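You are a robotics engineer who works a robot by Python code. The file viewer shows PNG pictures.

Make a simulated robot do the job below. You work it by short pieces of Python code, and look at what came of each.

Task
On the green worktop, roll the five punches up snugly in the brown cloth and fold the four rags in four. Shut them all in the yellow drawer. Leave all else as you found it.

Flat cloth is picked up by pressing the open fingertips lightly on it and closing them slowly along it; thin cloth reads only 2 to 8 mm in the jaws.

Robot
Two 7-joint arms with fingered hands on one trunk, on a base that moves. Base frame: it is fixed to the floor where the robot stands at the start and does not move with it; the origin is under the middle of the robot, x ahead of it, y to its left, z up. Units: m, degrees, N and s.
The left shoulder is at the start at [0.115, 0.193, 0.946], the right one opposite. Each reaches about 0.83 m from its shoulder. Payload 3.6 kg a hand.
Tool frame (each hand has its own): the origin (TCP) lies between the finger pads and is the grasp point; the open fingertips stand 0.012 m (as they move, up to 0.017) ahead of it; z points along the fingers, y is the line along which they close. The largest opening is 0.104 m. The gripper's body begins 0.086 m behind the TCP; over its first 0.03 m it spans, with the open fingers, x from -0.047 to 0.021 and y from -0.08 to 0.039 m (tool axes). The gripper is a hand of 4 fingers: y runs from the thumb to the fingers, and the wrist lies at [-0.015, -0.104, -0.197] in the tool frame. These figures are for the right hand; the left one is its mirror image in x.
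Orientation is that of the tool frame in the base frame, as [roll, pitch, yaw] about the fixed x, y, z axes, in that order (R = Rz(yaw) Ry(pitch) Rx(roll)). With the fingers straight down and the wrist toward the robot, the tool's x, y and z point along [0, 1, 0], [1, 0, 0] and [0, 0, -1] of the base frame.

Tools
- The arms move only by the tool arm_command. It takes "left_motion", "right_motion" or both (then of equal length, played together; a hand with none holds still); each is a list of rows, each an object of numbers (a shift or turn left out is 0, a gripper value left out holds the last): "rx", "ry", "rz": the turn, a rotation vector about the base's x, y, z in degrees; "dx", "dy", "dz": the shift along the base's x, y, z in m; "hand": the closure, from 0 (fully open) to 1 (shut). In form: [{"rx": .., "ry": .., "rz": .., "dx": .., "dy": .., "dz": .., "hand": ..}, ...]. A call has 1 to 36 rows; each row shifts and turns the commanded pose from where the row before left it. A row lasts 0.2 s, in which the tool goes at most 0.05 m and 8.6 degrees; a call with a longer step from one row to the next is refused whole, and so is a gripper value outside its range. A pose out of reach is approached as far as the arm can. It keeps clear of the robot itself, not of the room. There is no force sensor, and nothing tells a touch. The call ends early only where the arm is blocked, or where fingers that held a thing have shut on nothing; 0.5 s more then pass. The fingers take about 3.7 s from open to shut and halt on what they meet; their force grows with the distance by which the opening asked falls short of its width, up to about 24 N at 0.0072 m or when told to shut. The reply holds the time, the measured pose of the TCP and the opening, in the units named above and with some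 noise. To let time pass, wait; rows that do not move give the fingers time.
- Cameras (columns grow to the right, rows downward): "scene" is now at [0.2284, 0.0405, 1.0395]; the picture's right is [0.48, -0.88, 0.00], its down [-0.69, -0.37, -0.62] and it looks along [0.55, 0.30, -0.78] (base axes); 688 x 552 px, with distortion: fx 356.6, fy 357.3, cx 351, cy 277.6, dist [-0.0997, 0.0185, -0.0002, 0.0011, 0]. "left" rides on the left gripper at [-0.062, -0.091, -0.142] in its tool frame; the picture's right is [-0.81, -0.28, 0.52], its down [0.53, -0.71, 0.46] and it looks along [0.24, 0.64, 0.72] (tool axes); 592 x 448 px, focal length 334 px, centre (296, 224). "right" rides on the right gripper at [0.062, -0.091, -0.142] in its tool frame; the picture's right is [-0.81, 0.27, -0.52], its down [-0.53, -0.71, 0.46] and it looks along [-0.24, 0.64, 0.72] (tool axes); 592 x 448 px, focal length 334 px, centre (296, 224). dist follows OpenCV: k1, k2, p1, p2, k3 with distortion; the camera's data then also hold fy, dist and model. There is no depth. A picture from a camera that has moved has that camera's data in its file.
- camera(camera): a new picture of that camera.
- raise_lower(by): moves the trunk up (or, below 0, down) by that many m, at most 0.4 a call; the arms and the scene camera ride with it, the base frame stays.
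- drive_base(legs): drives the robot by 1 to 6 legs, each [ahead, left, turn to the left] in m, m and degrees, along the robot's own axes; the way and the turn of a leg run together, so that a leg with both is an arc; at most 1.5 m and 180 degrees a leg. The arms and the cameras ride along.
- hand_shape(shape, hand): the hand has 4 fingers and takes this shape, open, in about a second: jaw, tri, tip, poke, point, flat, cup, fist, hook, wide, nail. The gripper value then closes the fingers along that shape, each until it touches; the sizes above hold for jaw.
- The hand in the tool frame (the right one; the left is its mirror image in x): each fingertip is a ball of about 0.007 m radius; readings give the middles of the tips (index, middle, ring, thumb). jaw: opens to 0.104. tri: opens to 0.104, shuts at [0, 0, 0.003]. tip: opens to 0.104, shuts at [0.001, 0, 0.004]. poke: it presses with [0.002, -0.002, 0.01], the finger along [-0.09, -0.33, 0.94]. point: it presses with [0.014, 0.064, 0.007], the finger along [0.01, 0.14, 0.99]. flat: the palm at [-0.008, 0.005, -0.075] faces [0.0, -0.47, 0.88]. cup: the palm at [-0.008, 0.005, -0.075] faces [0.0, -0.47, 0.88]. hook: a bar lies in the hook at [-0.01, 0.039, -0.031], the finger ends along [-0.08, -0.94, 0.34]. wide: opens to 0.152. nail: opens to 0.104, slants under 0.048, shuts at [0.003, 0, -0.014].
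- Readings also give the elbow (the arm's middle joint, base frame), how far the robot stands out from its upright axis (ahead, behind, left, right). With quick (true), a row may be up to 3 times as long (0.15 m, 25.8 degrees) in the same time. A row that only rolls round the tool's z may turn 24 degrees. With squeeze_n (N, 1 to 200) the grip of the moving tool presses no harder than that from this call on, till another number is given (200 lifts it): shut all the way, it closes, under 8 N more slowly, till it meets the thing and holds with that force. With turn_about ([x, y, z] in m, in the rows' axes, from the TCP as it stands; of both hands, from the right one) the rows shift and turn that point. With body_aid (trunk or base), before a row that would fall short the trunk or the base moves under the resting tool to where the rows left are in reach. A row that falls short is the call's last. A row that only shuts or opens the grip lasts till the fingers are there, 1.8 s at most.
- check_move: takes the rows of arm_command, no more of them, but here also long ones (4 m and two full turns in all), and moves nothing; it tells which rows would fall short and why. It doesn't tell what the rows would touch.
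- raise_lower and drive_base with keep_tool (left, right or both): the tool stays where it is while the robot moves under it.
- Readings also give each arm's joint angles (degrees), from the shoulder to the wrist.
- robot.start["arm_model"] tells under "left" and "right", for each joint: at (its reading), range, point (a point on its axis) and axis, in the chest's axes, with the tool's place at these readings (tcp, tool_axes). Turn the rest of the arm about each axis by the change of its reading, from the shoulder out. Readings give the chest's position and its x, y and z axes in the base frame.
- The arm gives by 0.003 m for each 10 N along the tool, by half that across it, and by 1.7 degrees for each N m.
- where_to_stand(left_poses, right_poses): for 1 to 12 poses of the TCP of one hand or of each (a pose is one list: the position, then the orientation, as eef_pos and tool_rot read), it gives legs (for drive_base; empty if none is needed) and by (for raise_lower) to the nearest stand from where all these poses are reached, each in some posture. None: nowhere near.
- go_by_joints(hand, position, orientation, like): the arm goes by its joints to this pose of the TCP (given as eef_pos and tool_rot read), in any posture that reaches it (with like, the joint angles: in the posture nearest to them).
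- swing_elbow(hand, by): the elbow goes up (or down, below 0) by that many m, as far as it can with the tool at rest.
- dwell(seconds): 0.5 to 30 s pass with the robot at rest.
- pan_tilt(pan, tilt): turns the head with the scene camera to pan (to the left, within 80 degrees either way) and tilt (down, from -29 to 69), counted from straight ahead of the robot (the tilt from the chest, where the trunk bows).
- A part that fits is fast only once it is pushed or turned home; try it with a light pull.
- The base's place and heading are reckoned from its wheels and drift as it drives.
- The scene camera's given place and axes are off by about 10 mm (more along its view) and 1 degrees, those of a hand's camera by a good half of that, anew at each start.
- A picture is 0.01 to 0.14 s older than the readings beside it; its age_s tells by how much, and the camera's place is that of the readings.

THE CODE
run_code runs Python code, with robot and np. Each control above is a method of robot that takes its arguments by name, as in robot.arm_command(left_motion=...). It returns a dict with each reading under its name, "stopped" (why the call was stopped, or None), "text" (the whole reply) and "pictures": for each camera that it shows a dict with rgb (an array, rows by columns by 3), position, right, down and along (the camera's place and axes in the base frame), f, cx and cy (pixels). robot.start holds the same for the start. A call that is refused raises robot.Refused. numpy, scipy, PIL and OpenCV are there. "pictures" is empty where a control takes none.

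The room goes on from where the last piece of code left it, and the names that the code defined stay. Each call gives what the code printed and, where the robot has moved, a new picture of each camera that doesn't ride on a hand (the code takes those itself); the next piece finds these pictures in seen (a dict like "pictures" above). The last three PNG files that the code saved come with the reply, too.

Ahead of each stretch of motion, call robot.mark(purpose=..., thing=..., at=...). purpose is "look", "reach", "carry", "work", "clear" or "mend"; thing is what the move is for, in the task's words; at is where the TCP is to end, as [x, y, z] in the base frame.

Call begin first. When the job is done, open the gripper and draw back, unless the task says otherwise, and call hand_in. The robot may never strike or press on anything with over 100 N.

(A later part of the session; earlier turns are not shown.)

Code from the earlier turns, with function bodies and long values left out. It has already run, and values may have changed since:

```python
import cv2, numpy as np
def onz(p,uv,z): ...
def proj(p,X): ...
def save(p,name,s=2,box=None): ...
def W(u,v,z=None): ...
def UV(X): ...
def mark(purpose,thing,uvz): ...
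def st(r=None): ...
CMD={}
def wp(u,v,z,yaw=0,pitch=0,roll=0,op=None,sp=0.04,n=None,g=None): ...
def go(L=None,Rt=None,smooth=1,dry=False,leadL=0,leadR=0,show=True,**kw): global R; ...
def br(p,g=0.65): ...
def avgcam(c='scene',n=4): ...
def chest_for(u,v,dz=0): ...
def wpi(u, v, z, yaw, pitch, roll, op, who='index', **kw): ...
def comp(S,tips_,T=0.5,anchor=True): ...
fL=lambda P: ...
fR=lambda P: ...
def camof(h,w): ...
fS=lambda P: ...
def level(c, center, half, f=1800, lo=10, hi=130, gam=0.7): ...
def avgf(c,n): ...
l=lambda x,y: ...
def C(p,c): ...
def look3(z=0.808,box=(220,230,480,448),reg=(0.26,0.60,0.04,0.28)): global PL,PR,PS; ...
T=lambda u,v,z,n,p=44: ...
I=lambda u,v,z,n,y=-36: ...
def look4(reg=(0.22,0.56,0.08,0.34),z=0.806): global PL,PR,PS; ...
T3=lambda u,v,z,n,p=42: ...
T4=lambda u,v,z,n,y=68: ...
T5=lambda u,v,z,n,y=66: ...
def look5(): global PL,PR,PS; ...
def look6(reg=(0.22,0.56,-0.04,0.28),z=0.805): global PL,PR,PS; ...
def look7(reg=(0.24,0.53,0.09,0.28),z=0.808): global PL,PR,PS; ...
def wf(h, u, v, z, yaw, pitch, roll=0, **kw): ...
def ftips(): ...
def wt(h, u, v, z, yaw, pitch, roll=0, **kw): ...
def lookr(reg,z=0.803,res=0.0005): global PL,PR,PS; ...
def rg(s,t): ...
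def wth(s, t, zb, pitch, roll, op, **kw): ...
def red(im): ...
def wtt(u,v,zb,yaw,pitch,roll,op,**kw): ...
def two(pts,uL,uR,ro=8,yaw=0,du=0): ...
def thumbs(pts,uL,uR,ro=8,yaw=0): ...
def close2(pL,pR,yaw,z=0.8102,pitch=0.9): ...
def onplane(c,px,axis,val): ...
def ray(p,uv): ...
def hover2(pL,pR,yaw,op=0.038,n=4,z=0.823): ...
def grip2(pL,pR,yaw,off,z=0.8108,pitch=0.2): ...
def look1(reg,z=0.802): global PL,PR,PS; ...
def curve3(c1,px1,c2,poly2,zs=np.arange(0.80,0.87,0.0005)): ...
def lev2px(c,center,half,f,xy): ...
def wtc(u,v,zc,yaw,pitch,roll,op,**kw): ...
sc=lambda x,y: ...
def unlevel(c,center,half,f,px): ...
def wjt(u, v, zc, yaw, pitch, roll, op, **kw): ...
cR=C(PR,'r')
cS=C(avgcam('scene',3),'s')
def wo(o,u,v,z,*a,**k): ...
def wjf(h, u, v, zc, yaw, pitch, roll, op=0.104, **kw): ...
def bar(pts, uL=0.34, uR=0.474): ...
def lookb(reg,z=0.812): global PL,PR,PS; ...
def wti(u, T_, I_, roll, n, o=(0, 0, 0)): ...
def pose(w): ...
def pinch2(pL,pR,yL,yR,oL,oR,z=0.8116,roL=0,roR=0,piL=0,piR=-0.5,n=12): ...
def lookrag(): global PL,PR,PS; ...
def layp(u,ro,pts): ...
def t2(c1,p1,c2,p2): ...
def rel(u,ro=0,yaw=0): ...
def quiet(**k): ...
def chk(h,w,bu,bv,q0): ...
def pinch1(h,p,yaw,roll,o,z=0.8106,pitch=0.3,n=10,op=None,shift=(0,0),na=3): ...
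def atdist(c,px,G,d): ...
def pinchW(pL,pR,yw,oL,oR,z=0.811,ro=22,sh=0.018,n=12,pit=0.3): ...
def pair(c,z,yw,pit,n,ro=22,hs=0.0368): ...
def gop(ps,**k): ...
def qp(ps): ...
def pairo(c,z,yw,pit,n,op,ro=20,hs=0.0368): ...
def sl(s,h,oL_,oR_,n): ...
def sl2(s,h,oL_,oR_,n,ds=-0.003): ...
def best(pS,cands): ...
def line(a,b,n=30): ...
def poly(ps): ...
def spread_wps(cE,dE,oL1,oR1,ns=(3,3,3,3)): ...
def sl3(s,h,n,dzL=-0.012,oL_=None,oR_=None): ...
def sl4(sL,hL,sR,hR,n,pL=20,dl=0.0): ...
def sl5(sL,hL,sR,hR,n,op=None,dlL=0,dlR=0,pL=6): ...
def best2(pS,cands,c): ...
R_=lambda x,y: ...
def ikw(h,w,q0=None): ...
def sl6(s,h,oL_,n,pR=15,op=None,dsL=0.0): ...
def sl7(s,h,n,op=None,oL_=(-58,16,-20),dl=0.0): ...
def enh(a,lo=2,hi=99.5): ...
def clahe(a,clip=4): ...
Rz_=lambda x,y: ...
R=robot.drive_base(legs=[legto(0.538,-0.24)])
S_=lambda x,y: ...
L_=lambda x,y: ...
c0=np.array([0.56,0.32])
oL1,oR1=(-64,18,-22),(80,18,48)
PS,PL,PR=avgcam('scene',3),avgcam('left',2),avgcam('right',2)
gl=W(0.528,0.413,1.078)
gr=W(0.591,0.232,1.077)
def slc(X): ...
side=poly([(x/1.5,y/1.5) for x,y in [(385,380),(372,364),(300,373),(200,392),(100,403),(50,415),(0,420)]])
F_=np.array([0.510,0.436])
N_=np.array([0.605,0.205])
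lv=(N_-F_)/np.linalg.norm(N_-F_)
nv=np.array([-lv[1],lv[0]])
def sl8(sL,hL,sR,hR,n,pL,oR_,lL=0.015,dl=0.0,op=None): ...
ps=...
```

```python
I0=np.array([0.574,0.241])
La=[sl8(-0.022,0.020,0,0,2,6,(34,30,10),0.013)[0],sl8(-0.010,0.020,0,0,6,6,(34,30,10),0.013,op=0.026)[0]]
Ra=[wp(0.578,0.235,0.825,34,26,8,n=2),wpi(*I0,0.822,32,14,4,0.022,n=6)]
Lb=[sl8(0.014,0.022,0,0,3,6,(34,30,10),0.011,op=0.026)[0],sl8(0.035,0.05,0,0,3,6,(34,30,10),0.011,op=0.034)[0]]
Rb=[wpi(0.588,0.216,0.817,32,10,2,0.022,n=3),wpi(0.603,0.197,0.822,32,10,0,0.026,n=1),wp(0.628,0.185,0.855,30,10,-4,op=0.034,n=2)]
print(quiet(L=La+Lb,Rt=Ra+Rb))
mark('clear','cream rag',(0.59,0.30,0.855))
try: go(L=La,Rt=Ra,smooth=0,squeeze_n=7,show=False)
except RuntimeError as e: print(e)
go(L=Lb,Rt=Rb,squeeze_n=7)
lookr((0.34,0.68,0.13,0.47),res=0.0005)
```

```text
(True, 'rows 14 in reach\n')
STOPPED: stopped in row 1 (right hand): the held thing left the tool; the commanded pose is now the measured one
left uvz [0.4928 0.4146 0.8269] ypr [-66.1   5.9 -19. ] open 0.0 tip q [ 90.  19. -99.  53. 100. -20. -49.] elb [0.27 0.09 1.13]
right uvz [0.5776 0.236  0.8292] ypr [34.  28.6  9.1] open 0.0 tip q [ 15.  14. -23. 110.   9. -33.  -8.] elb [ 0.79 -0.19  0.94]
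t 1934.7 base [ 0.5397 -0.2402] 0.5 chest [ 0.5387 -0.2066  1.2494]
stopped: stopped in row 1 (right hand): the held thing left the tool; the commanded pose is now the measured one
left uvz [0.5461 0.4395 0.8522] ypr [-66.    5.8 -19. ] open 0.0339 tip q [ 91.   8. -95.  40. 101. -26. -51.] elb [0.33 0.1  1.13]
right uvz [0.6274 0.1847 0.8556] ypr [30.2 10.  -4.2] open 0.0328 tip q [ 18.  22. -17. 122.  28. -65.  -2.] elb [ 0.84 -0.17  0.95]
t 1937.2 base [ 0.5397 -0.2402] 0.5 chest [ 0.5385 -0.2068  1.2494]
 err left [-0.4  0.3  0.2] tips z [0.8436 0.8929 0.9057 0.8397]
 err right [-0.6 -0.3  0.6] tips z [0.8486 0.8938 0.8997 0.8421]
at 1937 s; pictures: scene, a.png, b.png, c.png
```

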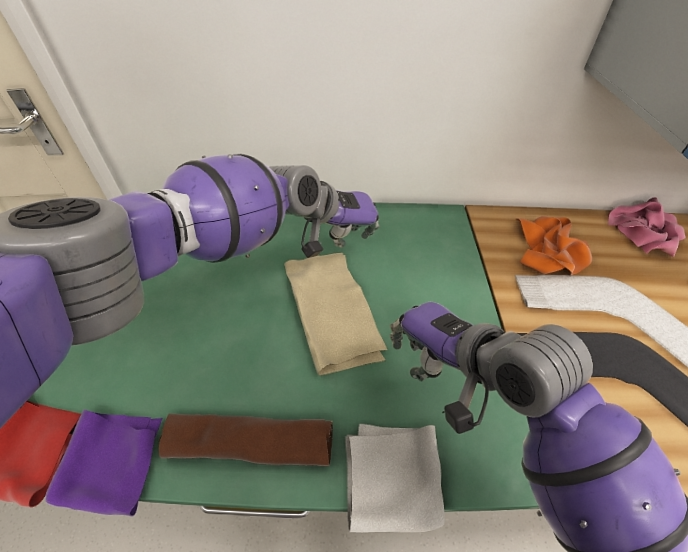

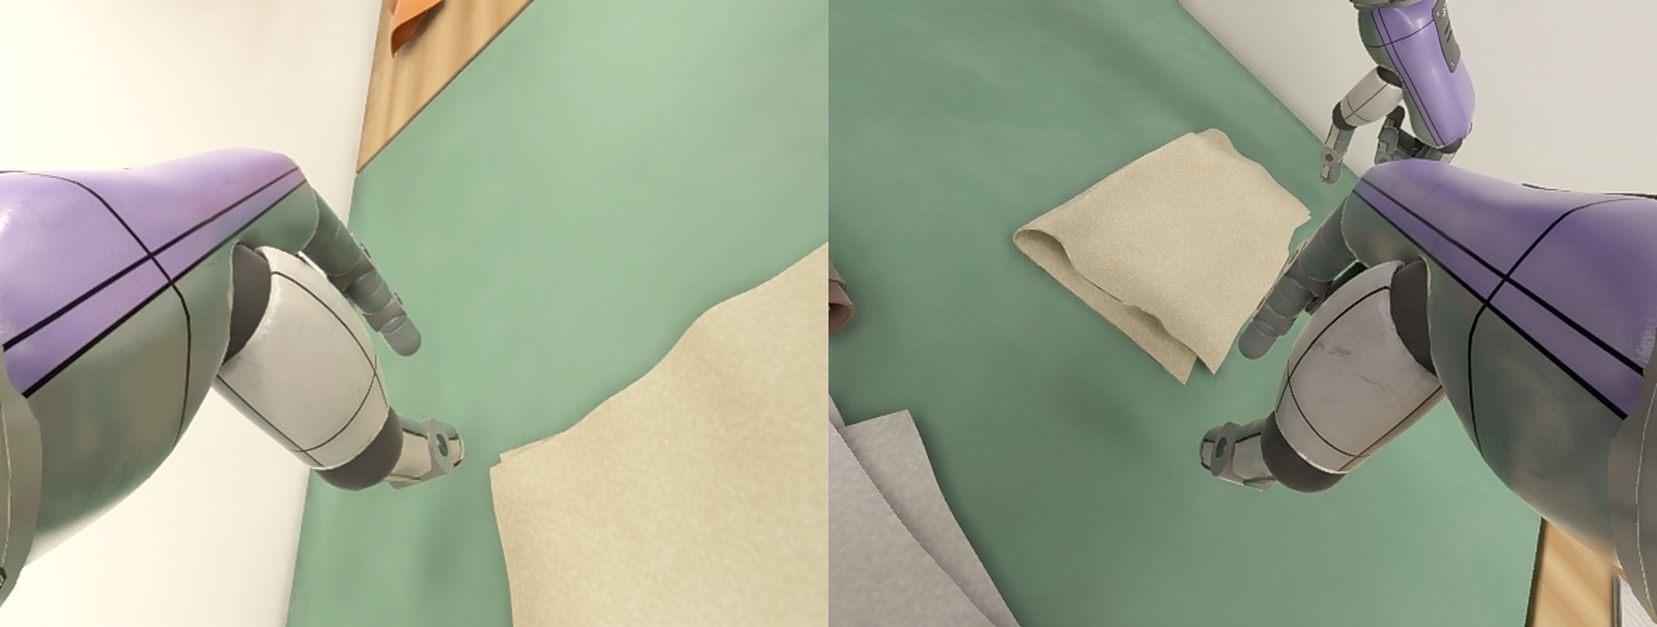

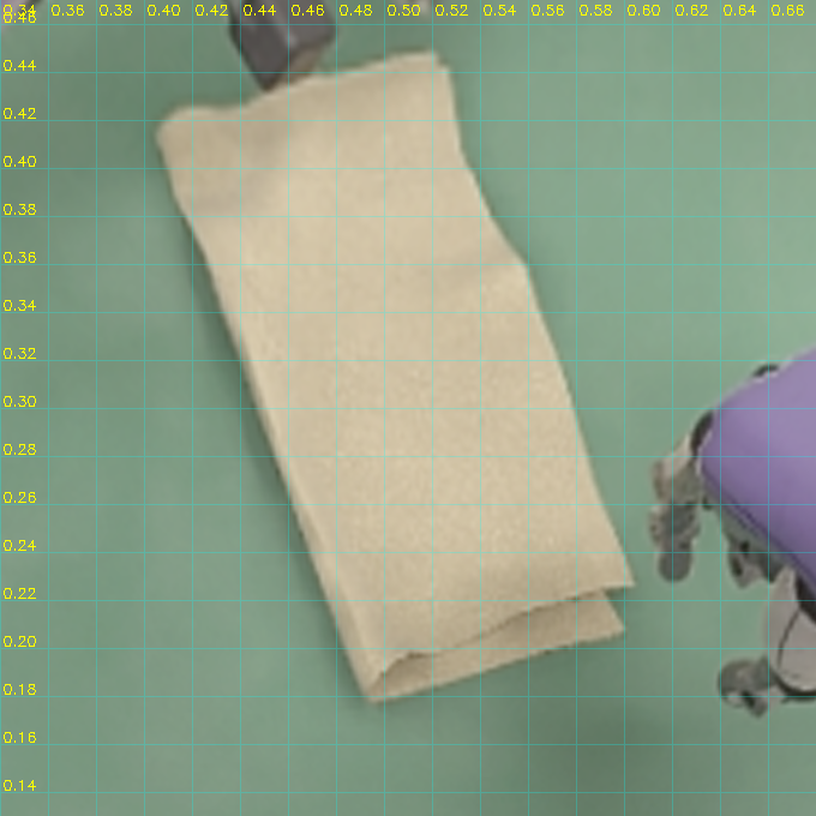

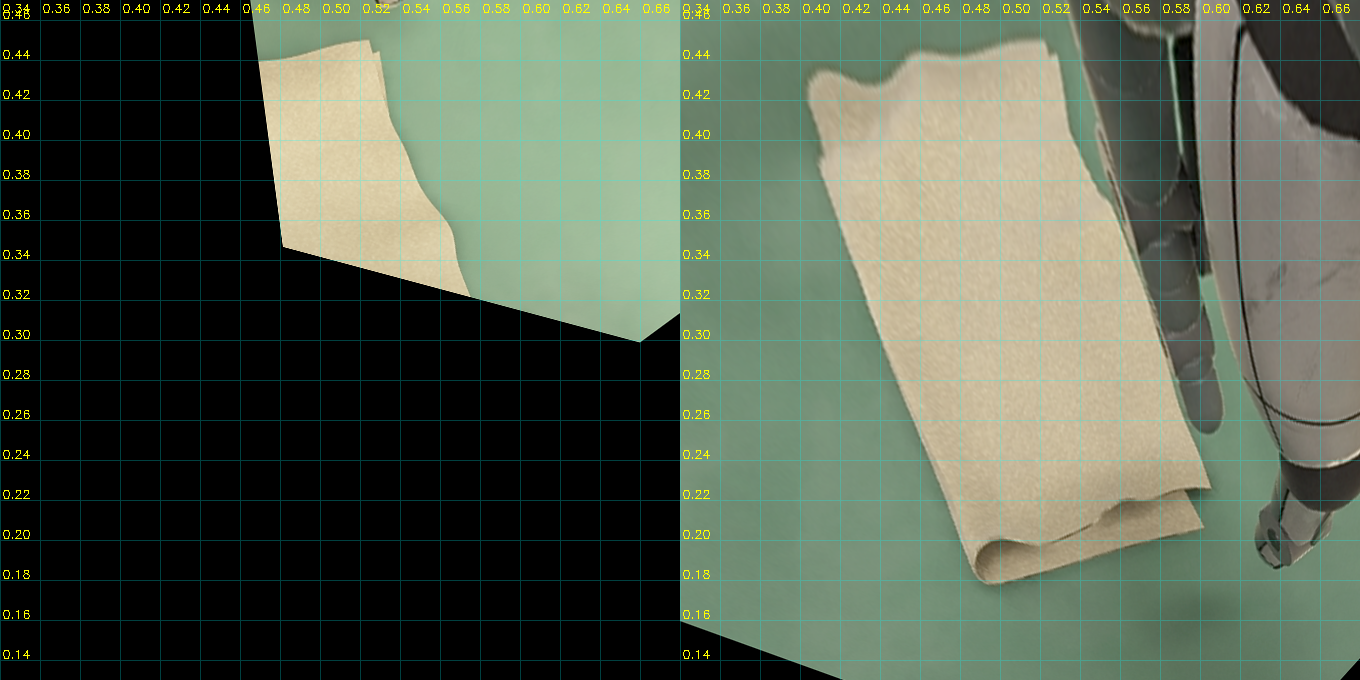

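```python
lookr((0.34,0.70,0.12,0.52),z=0.804)
save(br(PS)['rgb'],'a.png',1.6)
st()
```

```text
left uvz [0.5461 0.4395 0.8522] ypr [-66.    5.8 -19. ] open 0.0339 tip q [ 91.   8. -95.  40. 101. -26. -51.] elb [0.33 0.1  1.13]
right uvz [0.6274 0.1847 0.8556] ypr [30.2 10.  -4.2] open 0.0328 tip q [ 18.  22. -17. 122.  28. -65.  -2.] elb [ 0.84 -0.17  0.95]
t 1937.2 base [ 0.5397 -0.2402] 0.5 chest [ 0.5385 -0.2068  1.2494]
at 1937 s; pictures: b.png, c.png, a.png
```

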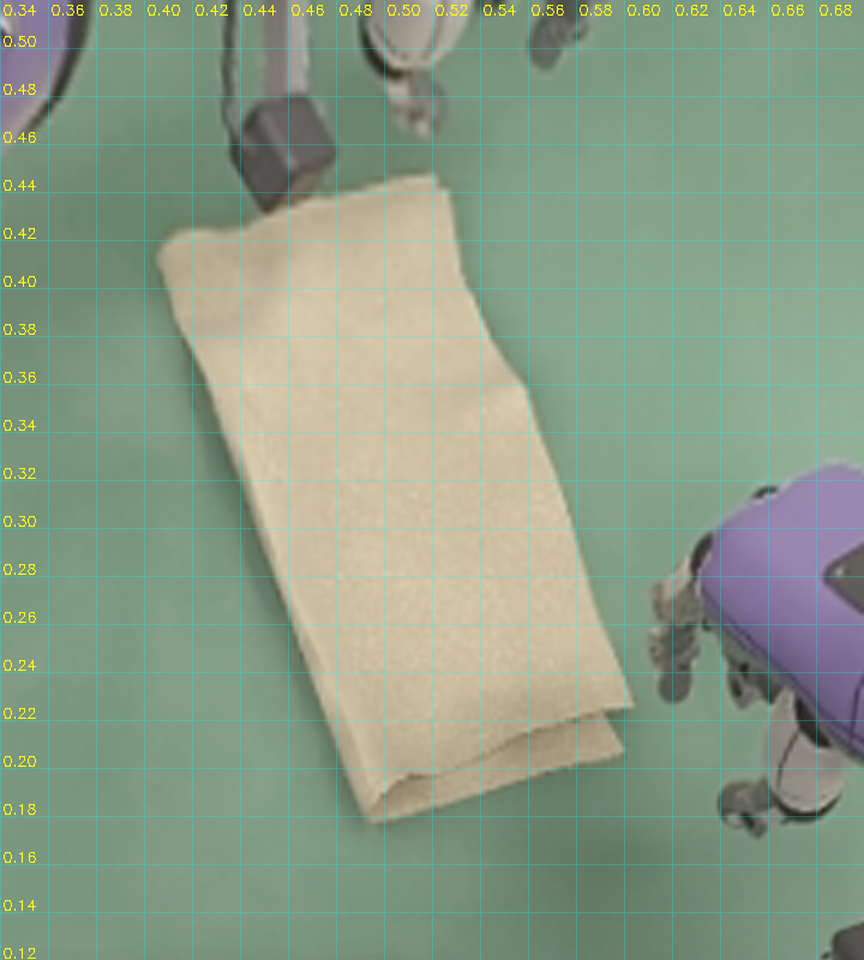

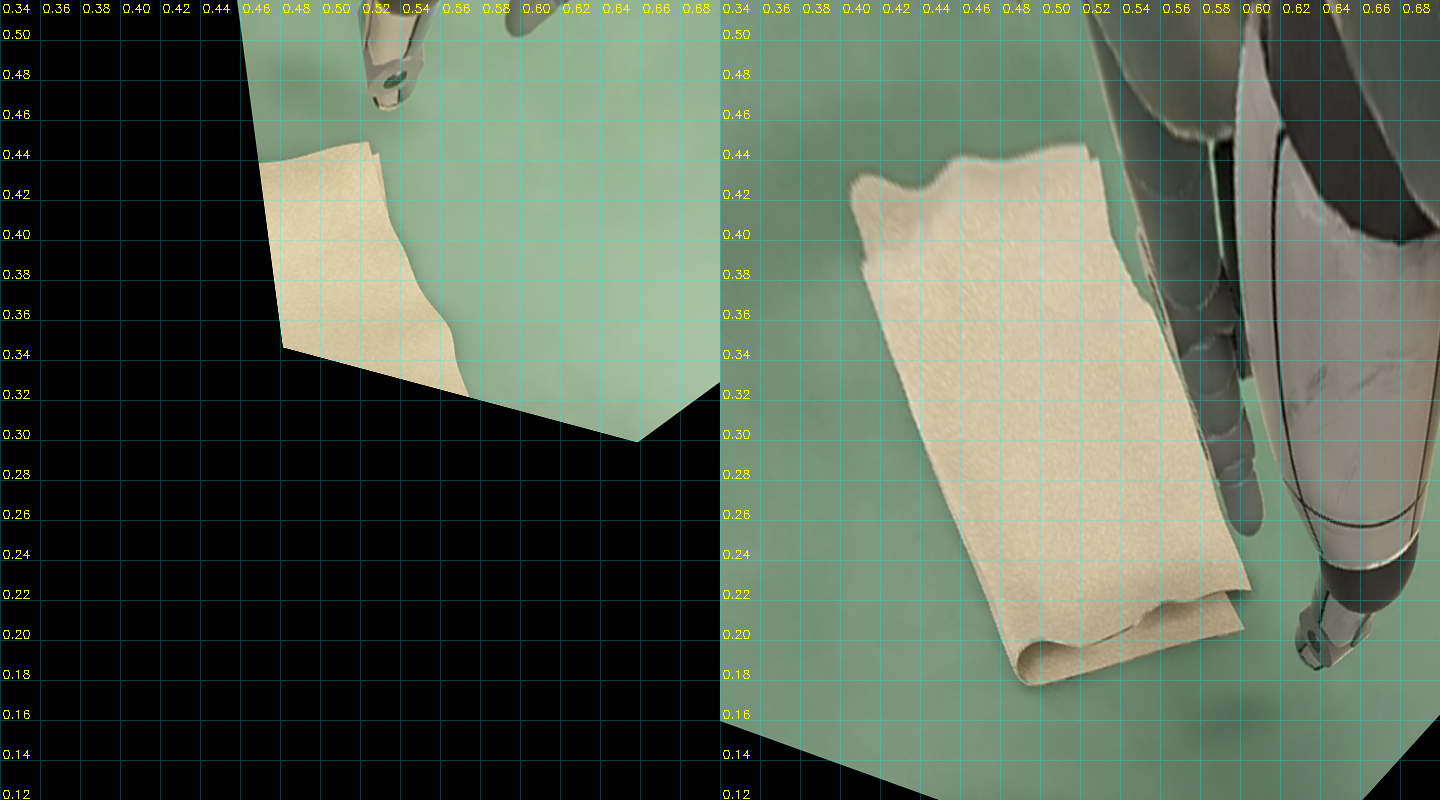

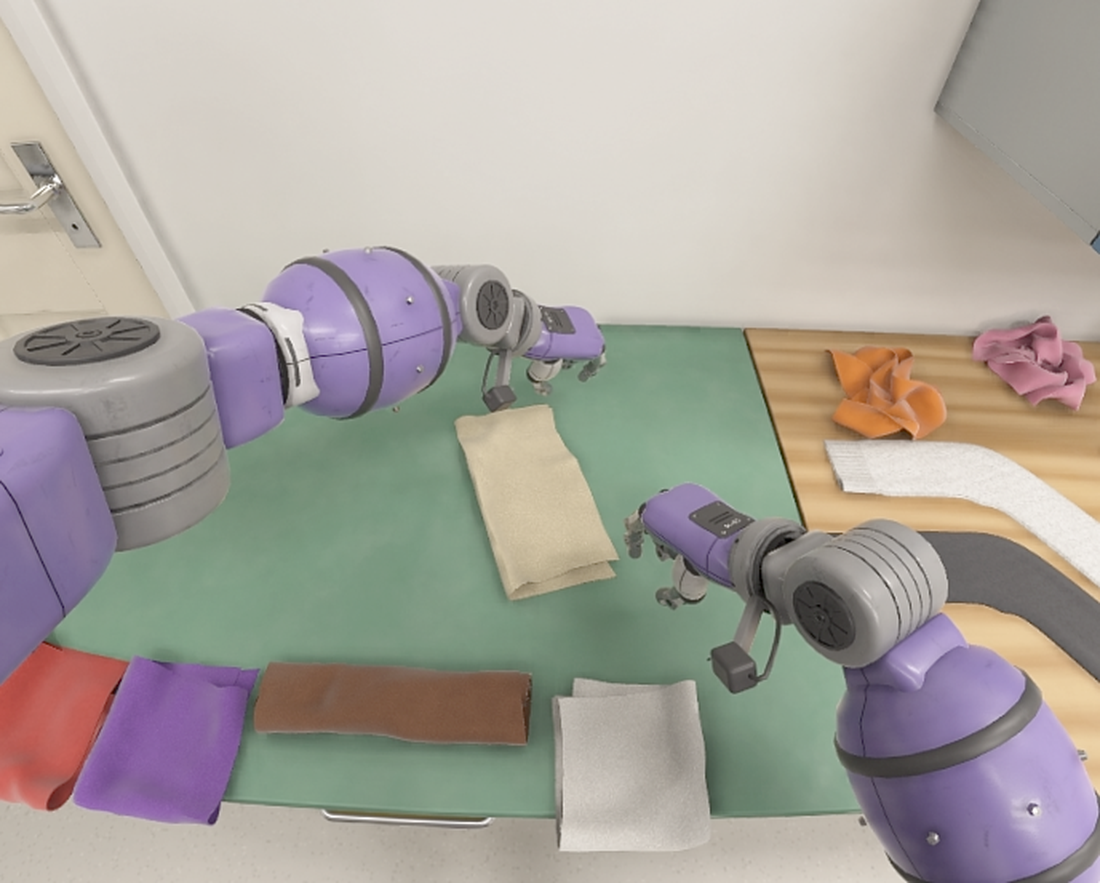

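```python
yw=17
pL=np.array([0.4715,0.3015]);pR=np.array([0.543,0.3225])
L=[wp(0.52,0.42,0.885,-45,8,-5,op=0.04,n=4),wp(0.445,0.34,0.89,0,5,15,op=0.05,n=7),wp(*pL,0.84,yw,0.3,23,op=0.058,n=5)]
Rt=[wp(0.615,0.23,0.866,27,7,-10,op=0.04,n=4),wp(0.59,0.29,0.868,22,3,-19,op=0.05,n=7),wp(*pR,0.84,yw,0.3,-23,op=0.058,n=5)]
print(quiet(L=L,Rt=Rt))
mark('reach','cream rag',(*pL,0.84))
go(L=L,Rt=Rt,squeeze_n=7)
oL=UV(R['left_eef_pos'])-UV(CMD['left'][0]);oR=UV(R['right_eef_pos'])-UV(CMD['right'][0])
ftips()
lookr((0.34,0.70,0.12,0.52),z=0.804)
```

```text
(True, 'rows 16 in reach\n')
left uvz [0.4717 0.3011 0.8397] ypr [17.   0.2 23. ] open 0.0571 tip q [ 80.  38. -92.  99.  19. -55. 109.] elb [0.18 0.04 1.11]
right uvz [0.5425 0.3217 0.8402] ypr [ 17.3   0.4 -22.9] open 0.0574 tip q [ 50.  12. -30.  81.  38. -60.  15.] elb [ 0.78 -0.01  0.99]
t 1941.1 base [ 0.5397 -0.2402] 0.5 chest [ 0.5385 -0.2068  1.2494]
 err left [ 0.2 -0.4 -0.3] tips z [0.8299 0.8741 0.8751 0.8296]
 err right [-0.5 -0.8  0.2] tips z [0.8296 0.8735 0.8743 0.8303]
left [[0.4629, 0.3368, 0.8369], [0.4478, 0.2894, 0.8811], [0.431, 0.2808, 0.8821], [0.4829, 0.2661, 0.8366]]
right [[0.53, 0.3558, 0.8366], [0.5682, 0.3261, 0.8805], [0.5872, 0.3275, 0.8813], [0.5526, 0.285, 0.8373]]
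at 1941 s; pictures: scene, a.png, b.png, c.png
```

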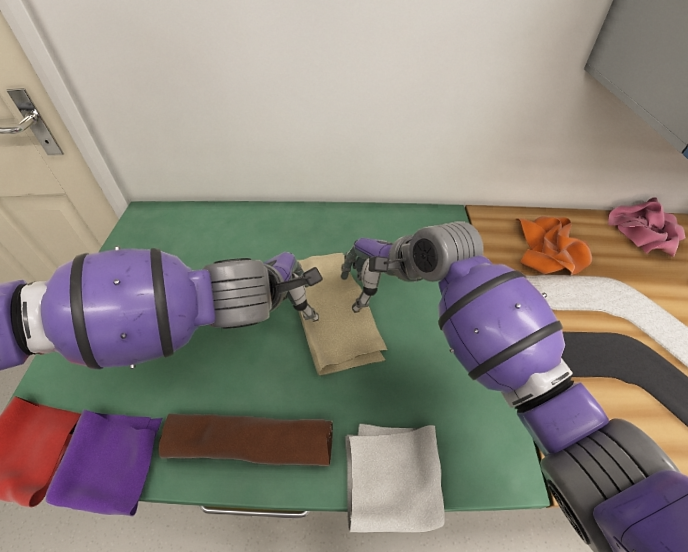

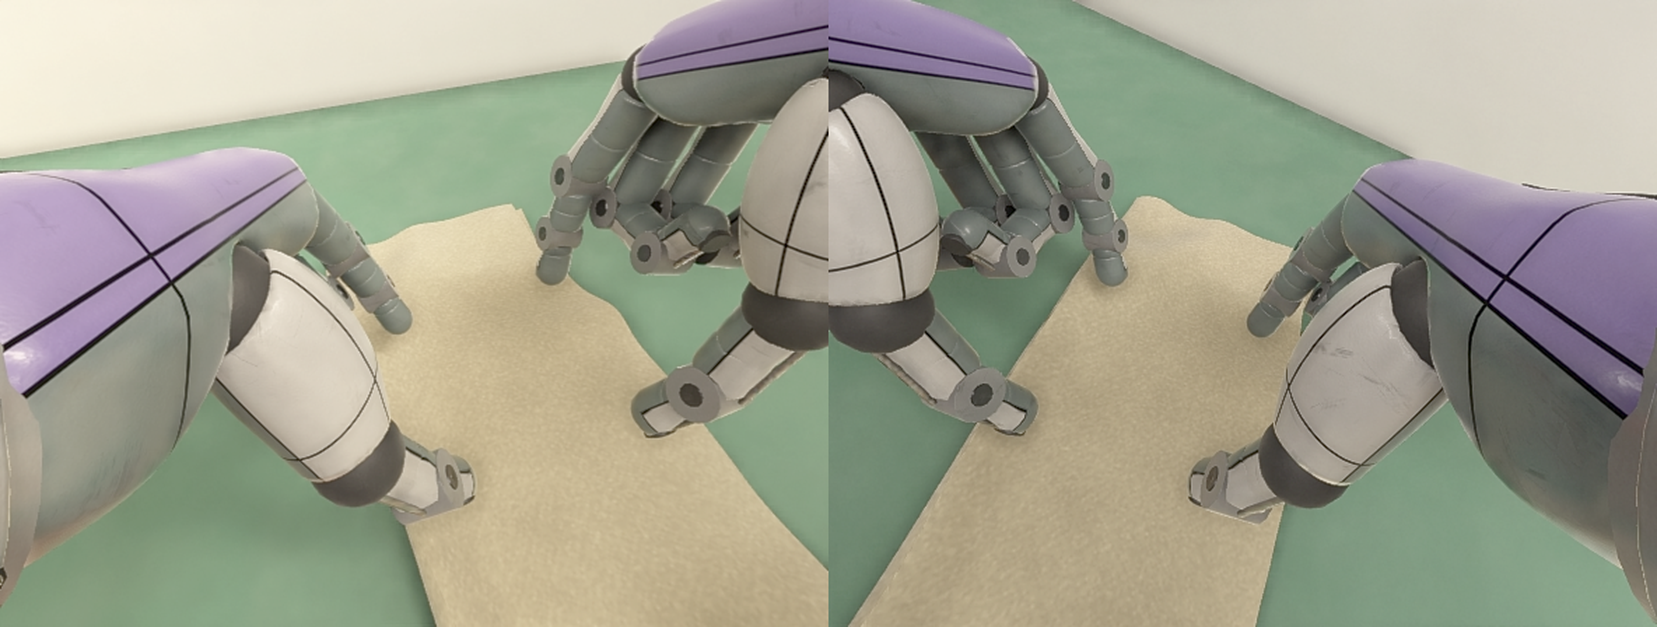

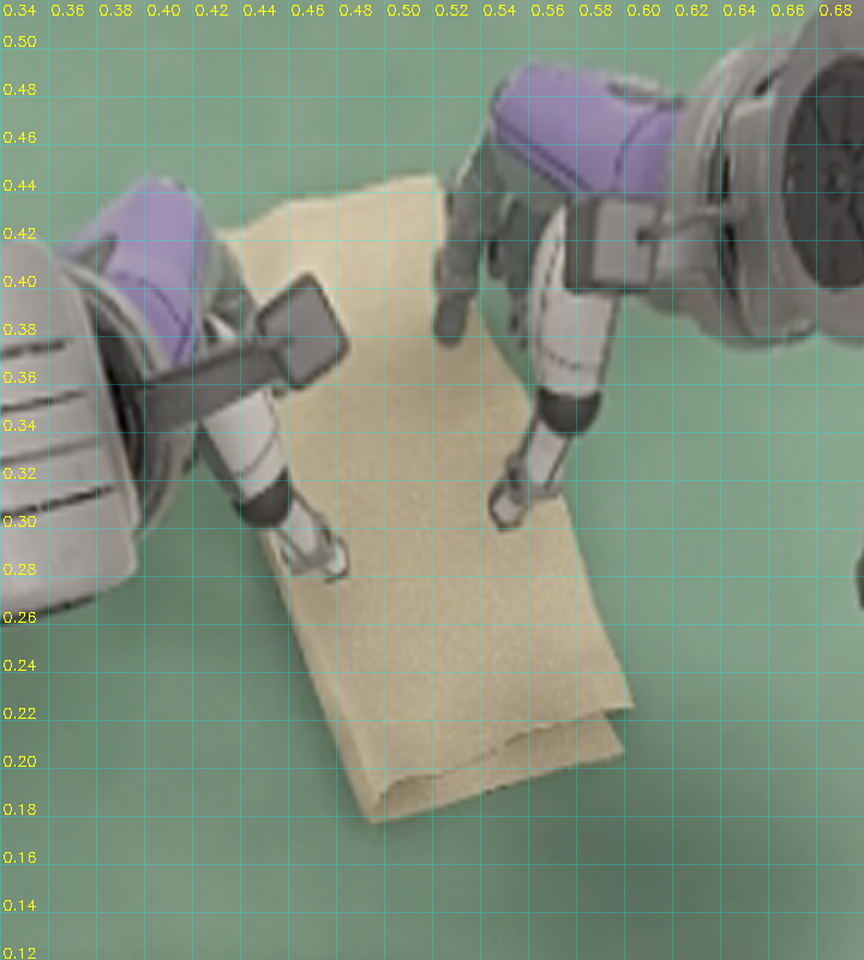

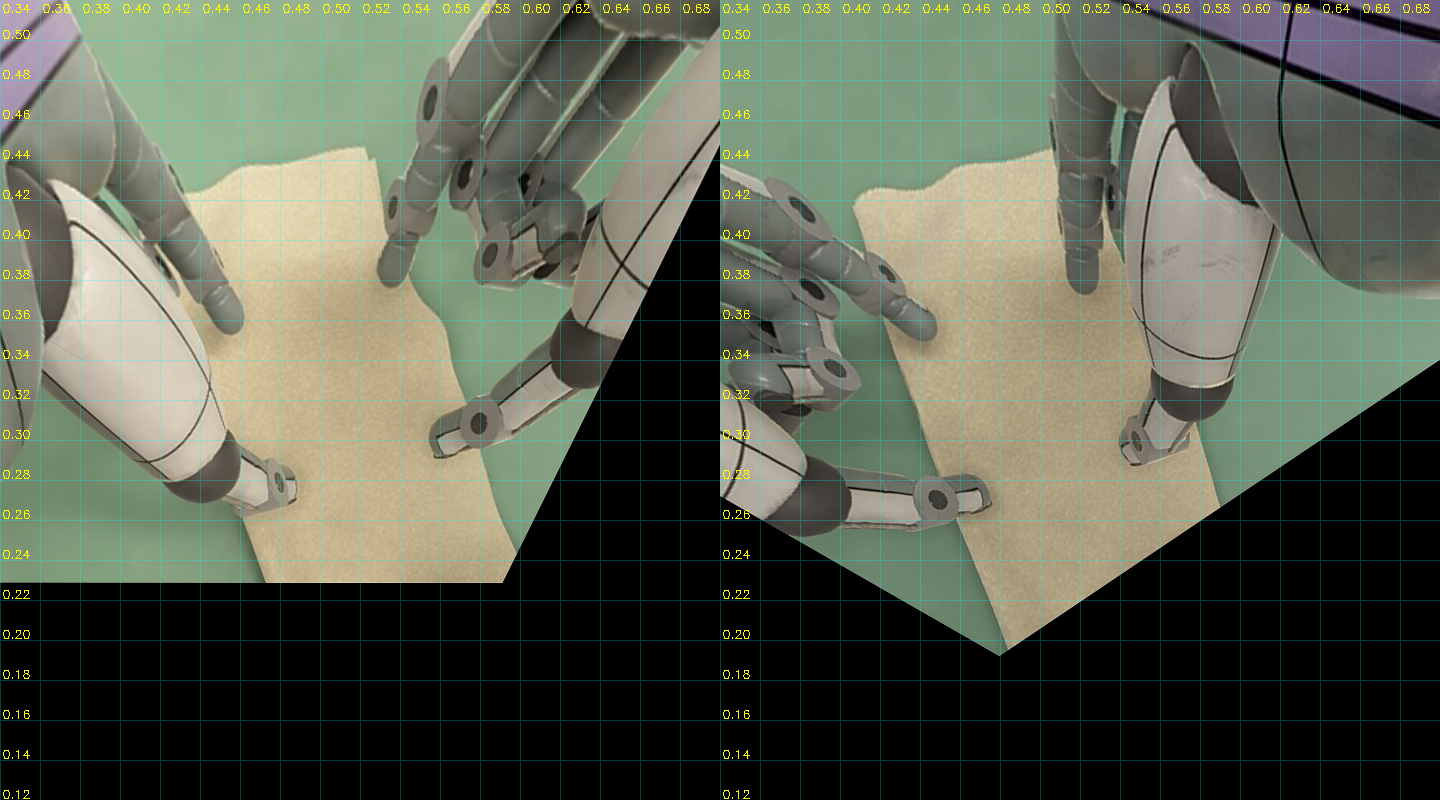

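```python
mark('work','cream rag',(*pL,0.811))
pinchW(pL,pR,yw,oL,oR,z=0.8108,ro=23,sh=0.023,n=15)
print(R['left_opening'],R['right_opening'])
lookr((0.34,0.70,0.12,0.52),z=0.804)
```

```text
left [[0.4619, 0.337, 0.8095], [0.4467, 0.2896, 0.8538], [0.4298, 0.281, 0.8548], [0.4818, 0.2662, 0.8094]]
right [[0.531, 0.3569, 0.8093], [0.5693, 0.3273, 0.8532], [0.5884, 0.3286, 0.8539], [0.5527, 0.2864, 0.8103]]
left uvz [0.4637 0.324  0.8119] ypr [16.9  0.2 23.1] open 0.0154 tip q [ 78.  35. -91.  90.  19. -48. 107.] elb [0.19 0.04 1.09]
right uvz [0.536  0.3452 0.8115] ypr [ 17.3   0.5 -23. ] open 0.0159 tip q [ 55.  11. -34.  68.  42. -52.  12.] elb [0.77 0.01 1.  ]
t 1945.8 base [ 0.5397 -0.2402] 0.5 chest [ 0.5385 -0.2072  1.2491]
 err left [-0.9  0.2  0.1] tips z [0.8038 0.8565 0.8559 0.8049]
 err right [-0.7 -0.1  0.2] tips z [0.8033 0.8558 0.8558 0.8039]
left [[0.4629, 0.3316, 0.8108], [0.435, 0.3131, 0.8635], [0.419, 0.3055, 0.8629], [0.4685, 0.3161, 0.8119]]
right [[0.5322, 0.353, 0.8103], [0.5657, 0.3517, 0.8628], [0.5836, 0.3558, 0.8628], [0.5377, 0.336, 0.8109]]
0.0154 0.0159
at 1946 s; pictures: scene, a.png, b.png, c.png
```

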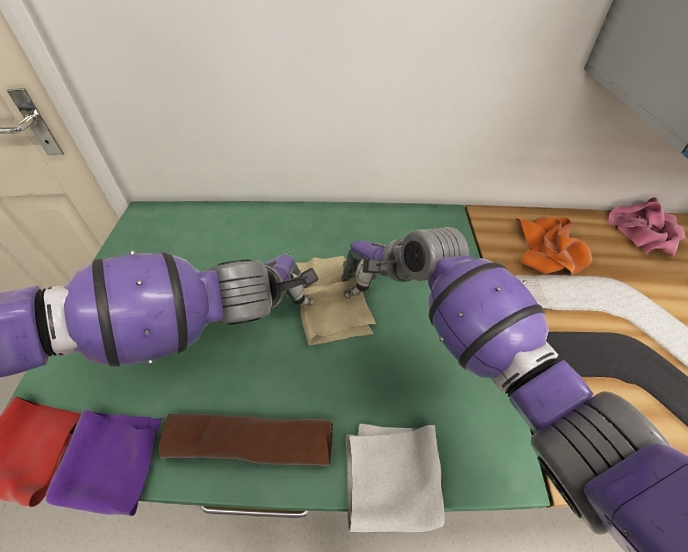

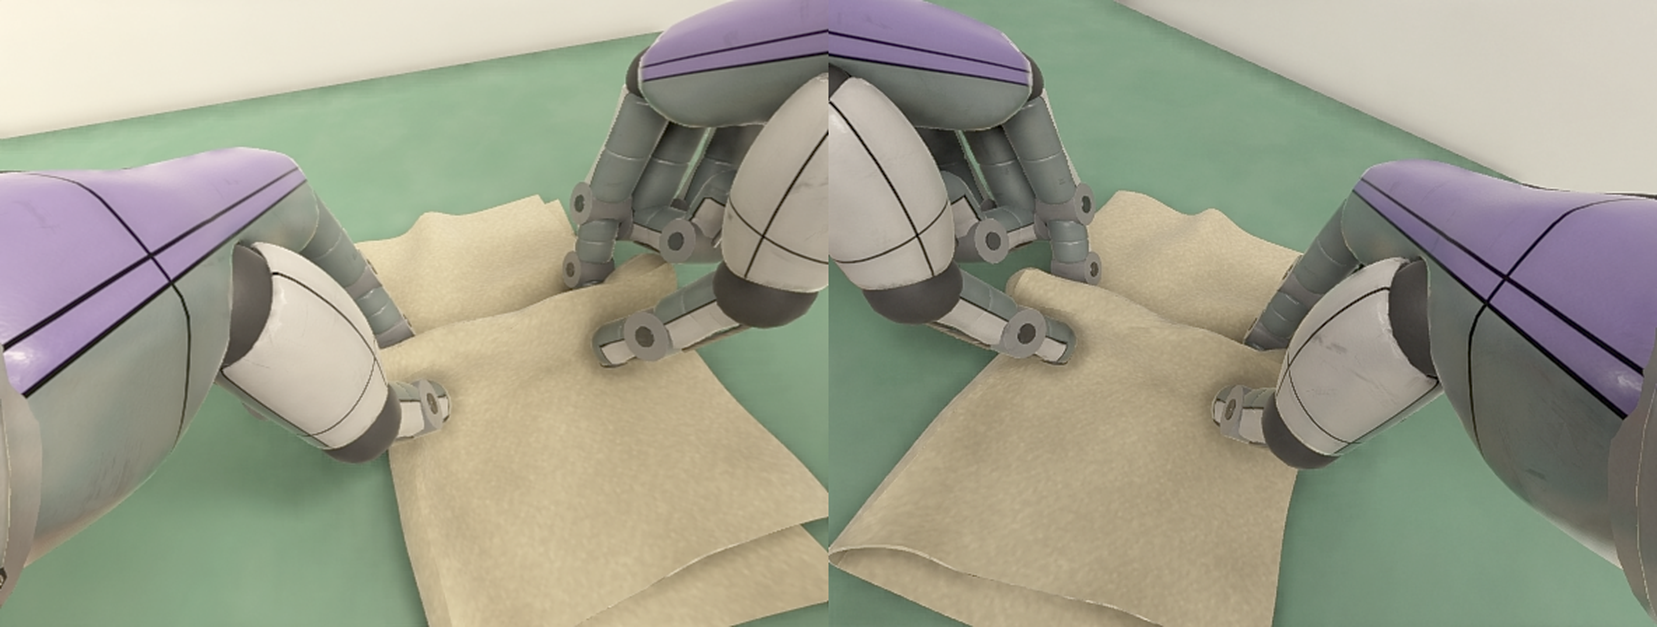

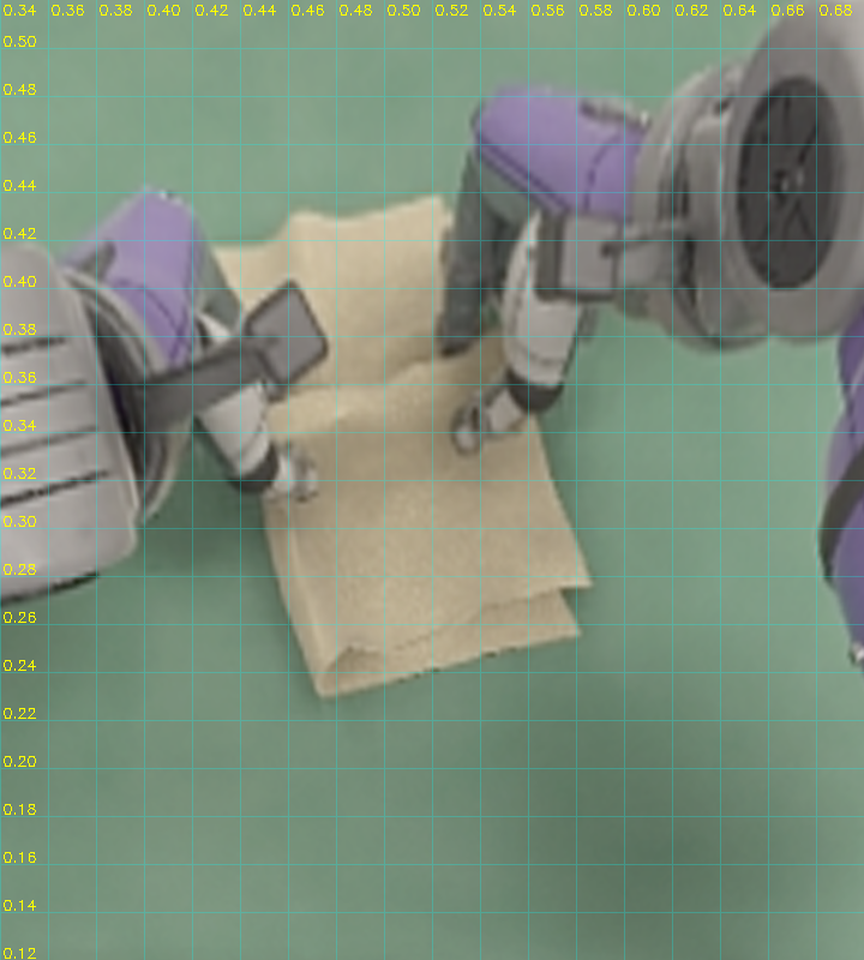

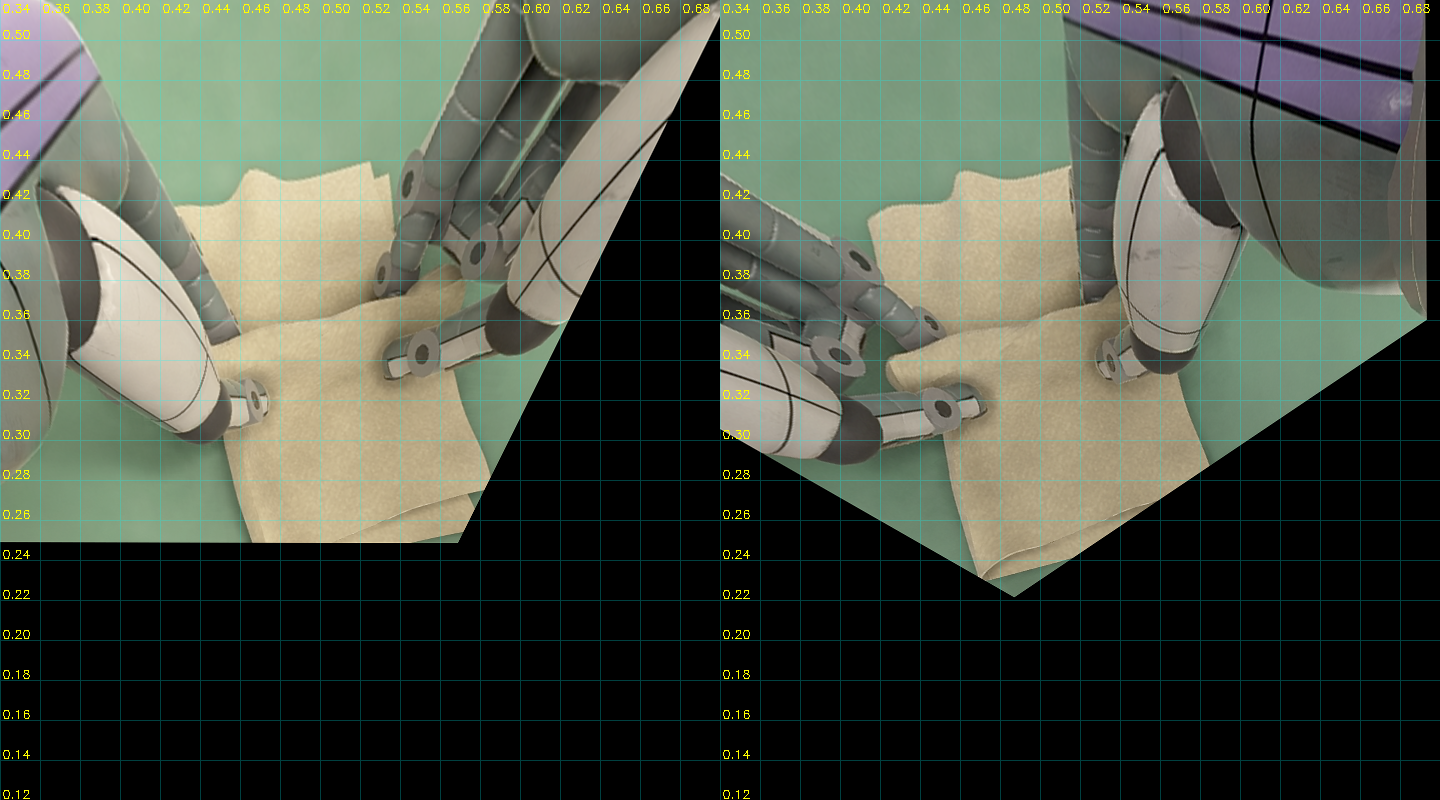

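```python
a=UV(CMD['left'][0]);b=UV(CMD['right'][0]);cc=(a[:2]+b[:2])/2;hs=np.linalg.norm(b[:2]-a[:2])/2;yq=np.degrees(np.arctan2(*(b-a)[1::-1]));print(cc,hs,yq)
mark('work','cream rag',(*a[:2],0.87))
yv=np.array([-np.sin(np.radians(yq)),np.cos(np.radians(yq))])
gop([pair(cc,0.83,yq,1,3,23,hs),pair(cc-0.002*yv,0.87,yq,7,4,23,hs)],squeeze_n=7)
lookr((0.34,0.70,0.12,0.52),z=0.804)
```

```text
[0.5006 0.3346] 0.03767084003859324 16.56194936000742
left uvz [0.4642 0.3227 0.8699] ypr [16.6  7.  23. ] open 0.0151 tip q [ 80.  38. -90. 101.  14. -57. 109.] elb [0.17 0.04 1.11]
right uvz [0.5375 0.343  0.8701] ypr [ 16.6   6.8 -22.9] open 0.0101 tip q [ 52.  14. -32.  83.  38. -55.  18.] elb [ 0.79 -0.01  0.99]
t 1947.7 base [ 0.5397 -0.2402] 0.5 chest [ 0.5386 -0.2069  1.2494]
 err left [-0.9  0.8 -0.1] tips z [0.8627 0.914  0.913  0.8617]
 err right [ 0.2 -0.4  0.1] tips z [0.8621 0.9139 0.9137 0.8609]
at 1948 s; pictures: scene, a.png, b.png, c.png
```

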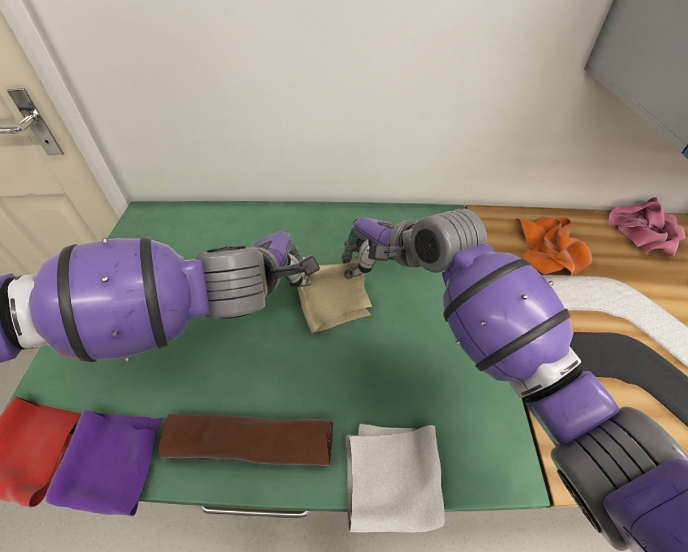

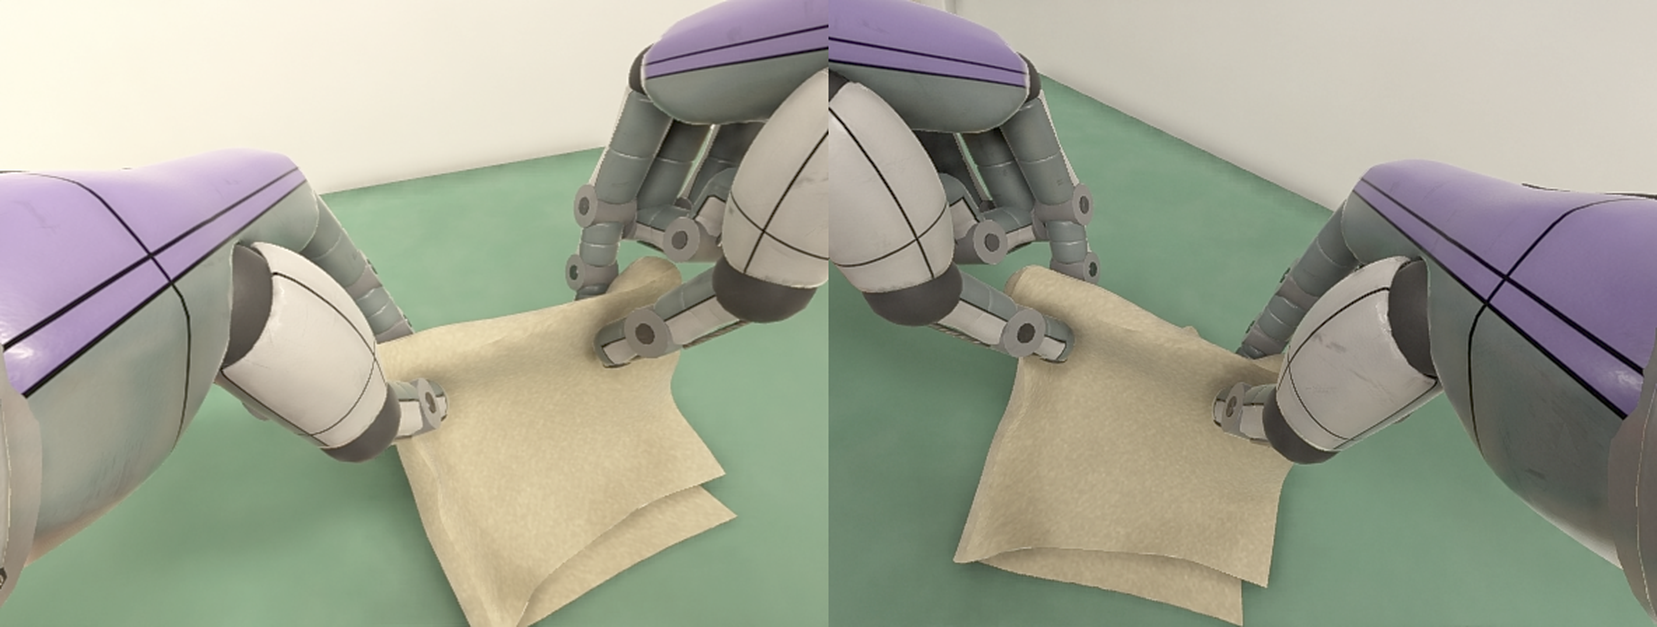

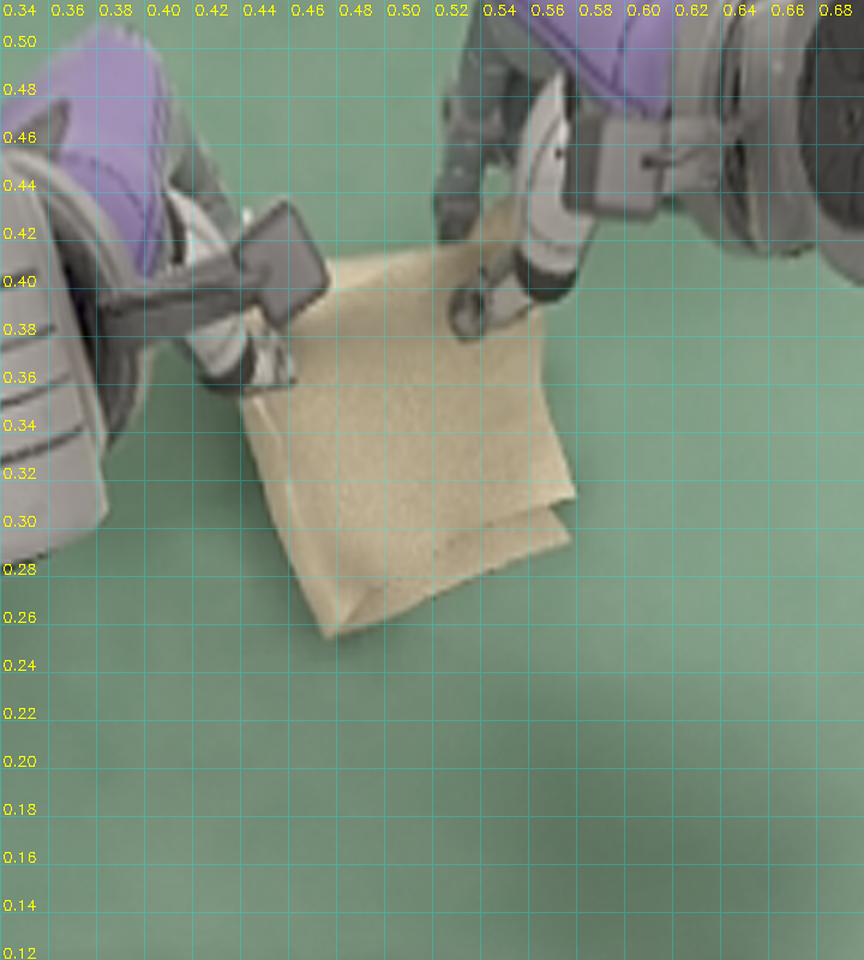

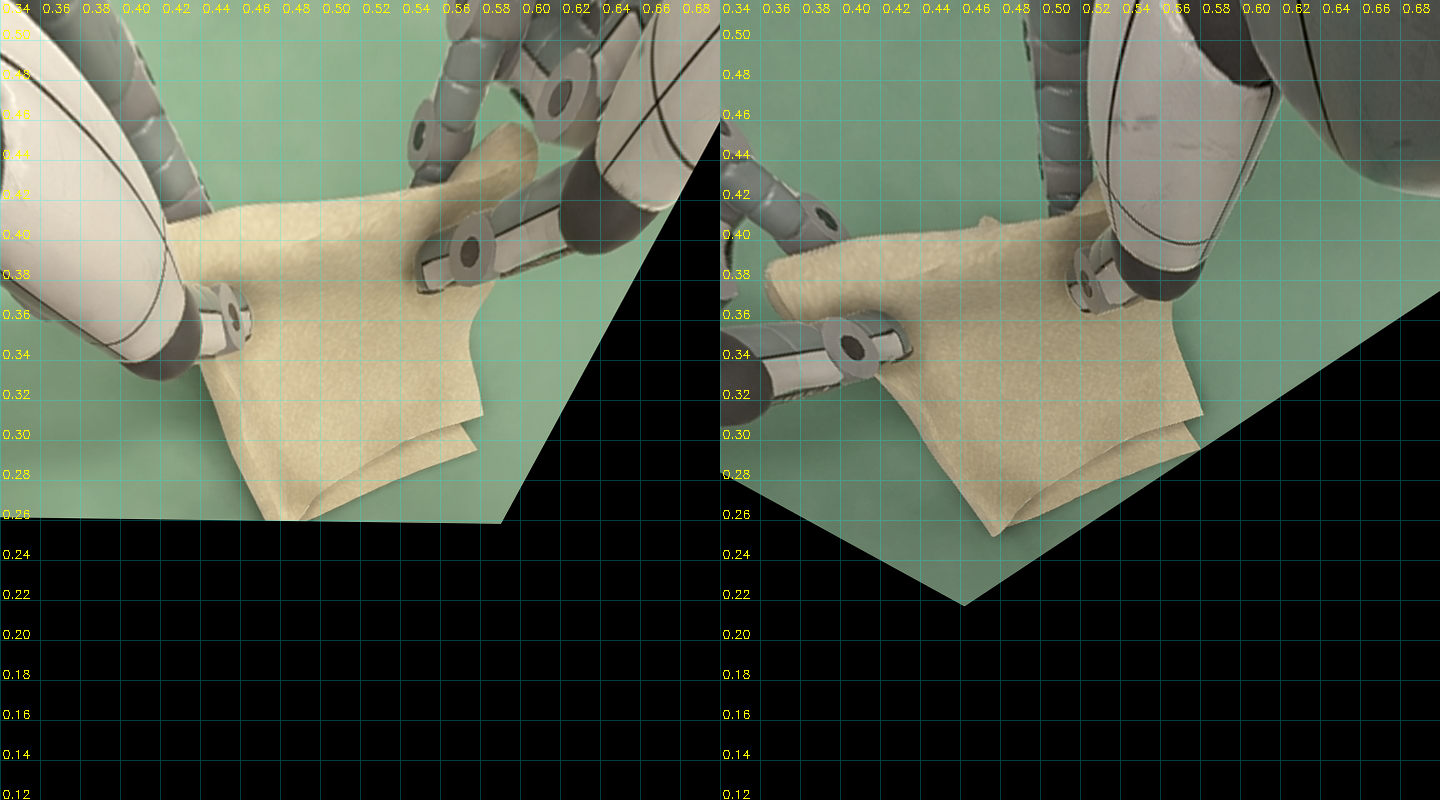

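```python
ps=[pair(cc-0.006*yv,0.91,yq-1,14,4,22,hs),pair((0.515,0.322),0.934,11,24,4,21,hs),pair((0.56,0.308),0.936,0,32,5,20,hs)]
print(qp(ps))
mark('work','cream rag',(0.56-hs,0.308,0.936))
gop(ps,squeeze_n=7)
lookr((0.40,0.76,0.12,0.52),z=0.804)
save(br(PS)['rgb'],'b.png',4,box=(280,200,480,380))
```

```text
(True, 'rows 13 in reach\n')
left uvz [0.5216 0.3082 0.9355] ypr [ 0.3 31.9 20.4] open 0.0151 tip q [ 80.  38. -93. 111. -17. -58. 110.] elb [0.17 0.03 1.1 ]
right uvz [0.5971 0.308  0.9353] ypr [  0.3  32.  -19.7] open 0.0101 tip q [ 27.  14. -20. 114.   3. -44.  31.] elb [ 0.8  -0.12  0.94]
t 1951.3 base [ 0.5397 -0.2402] 0.5 chest [ 0.5384 -0.2067  1.2489]
 err left [-0.8  0.2 -0.5] tips z [0.9315 0.9724 0.9712 0.9241]
 err right [-0.6 -0.  -0.7] tips z [0.9307 0.9721 0.9721 0.9224]
at 1952 s; pictures: scene, a.png, c.png, b.png
```

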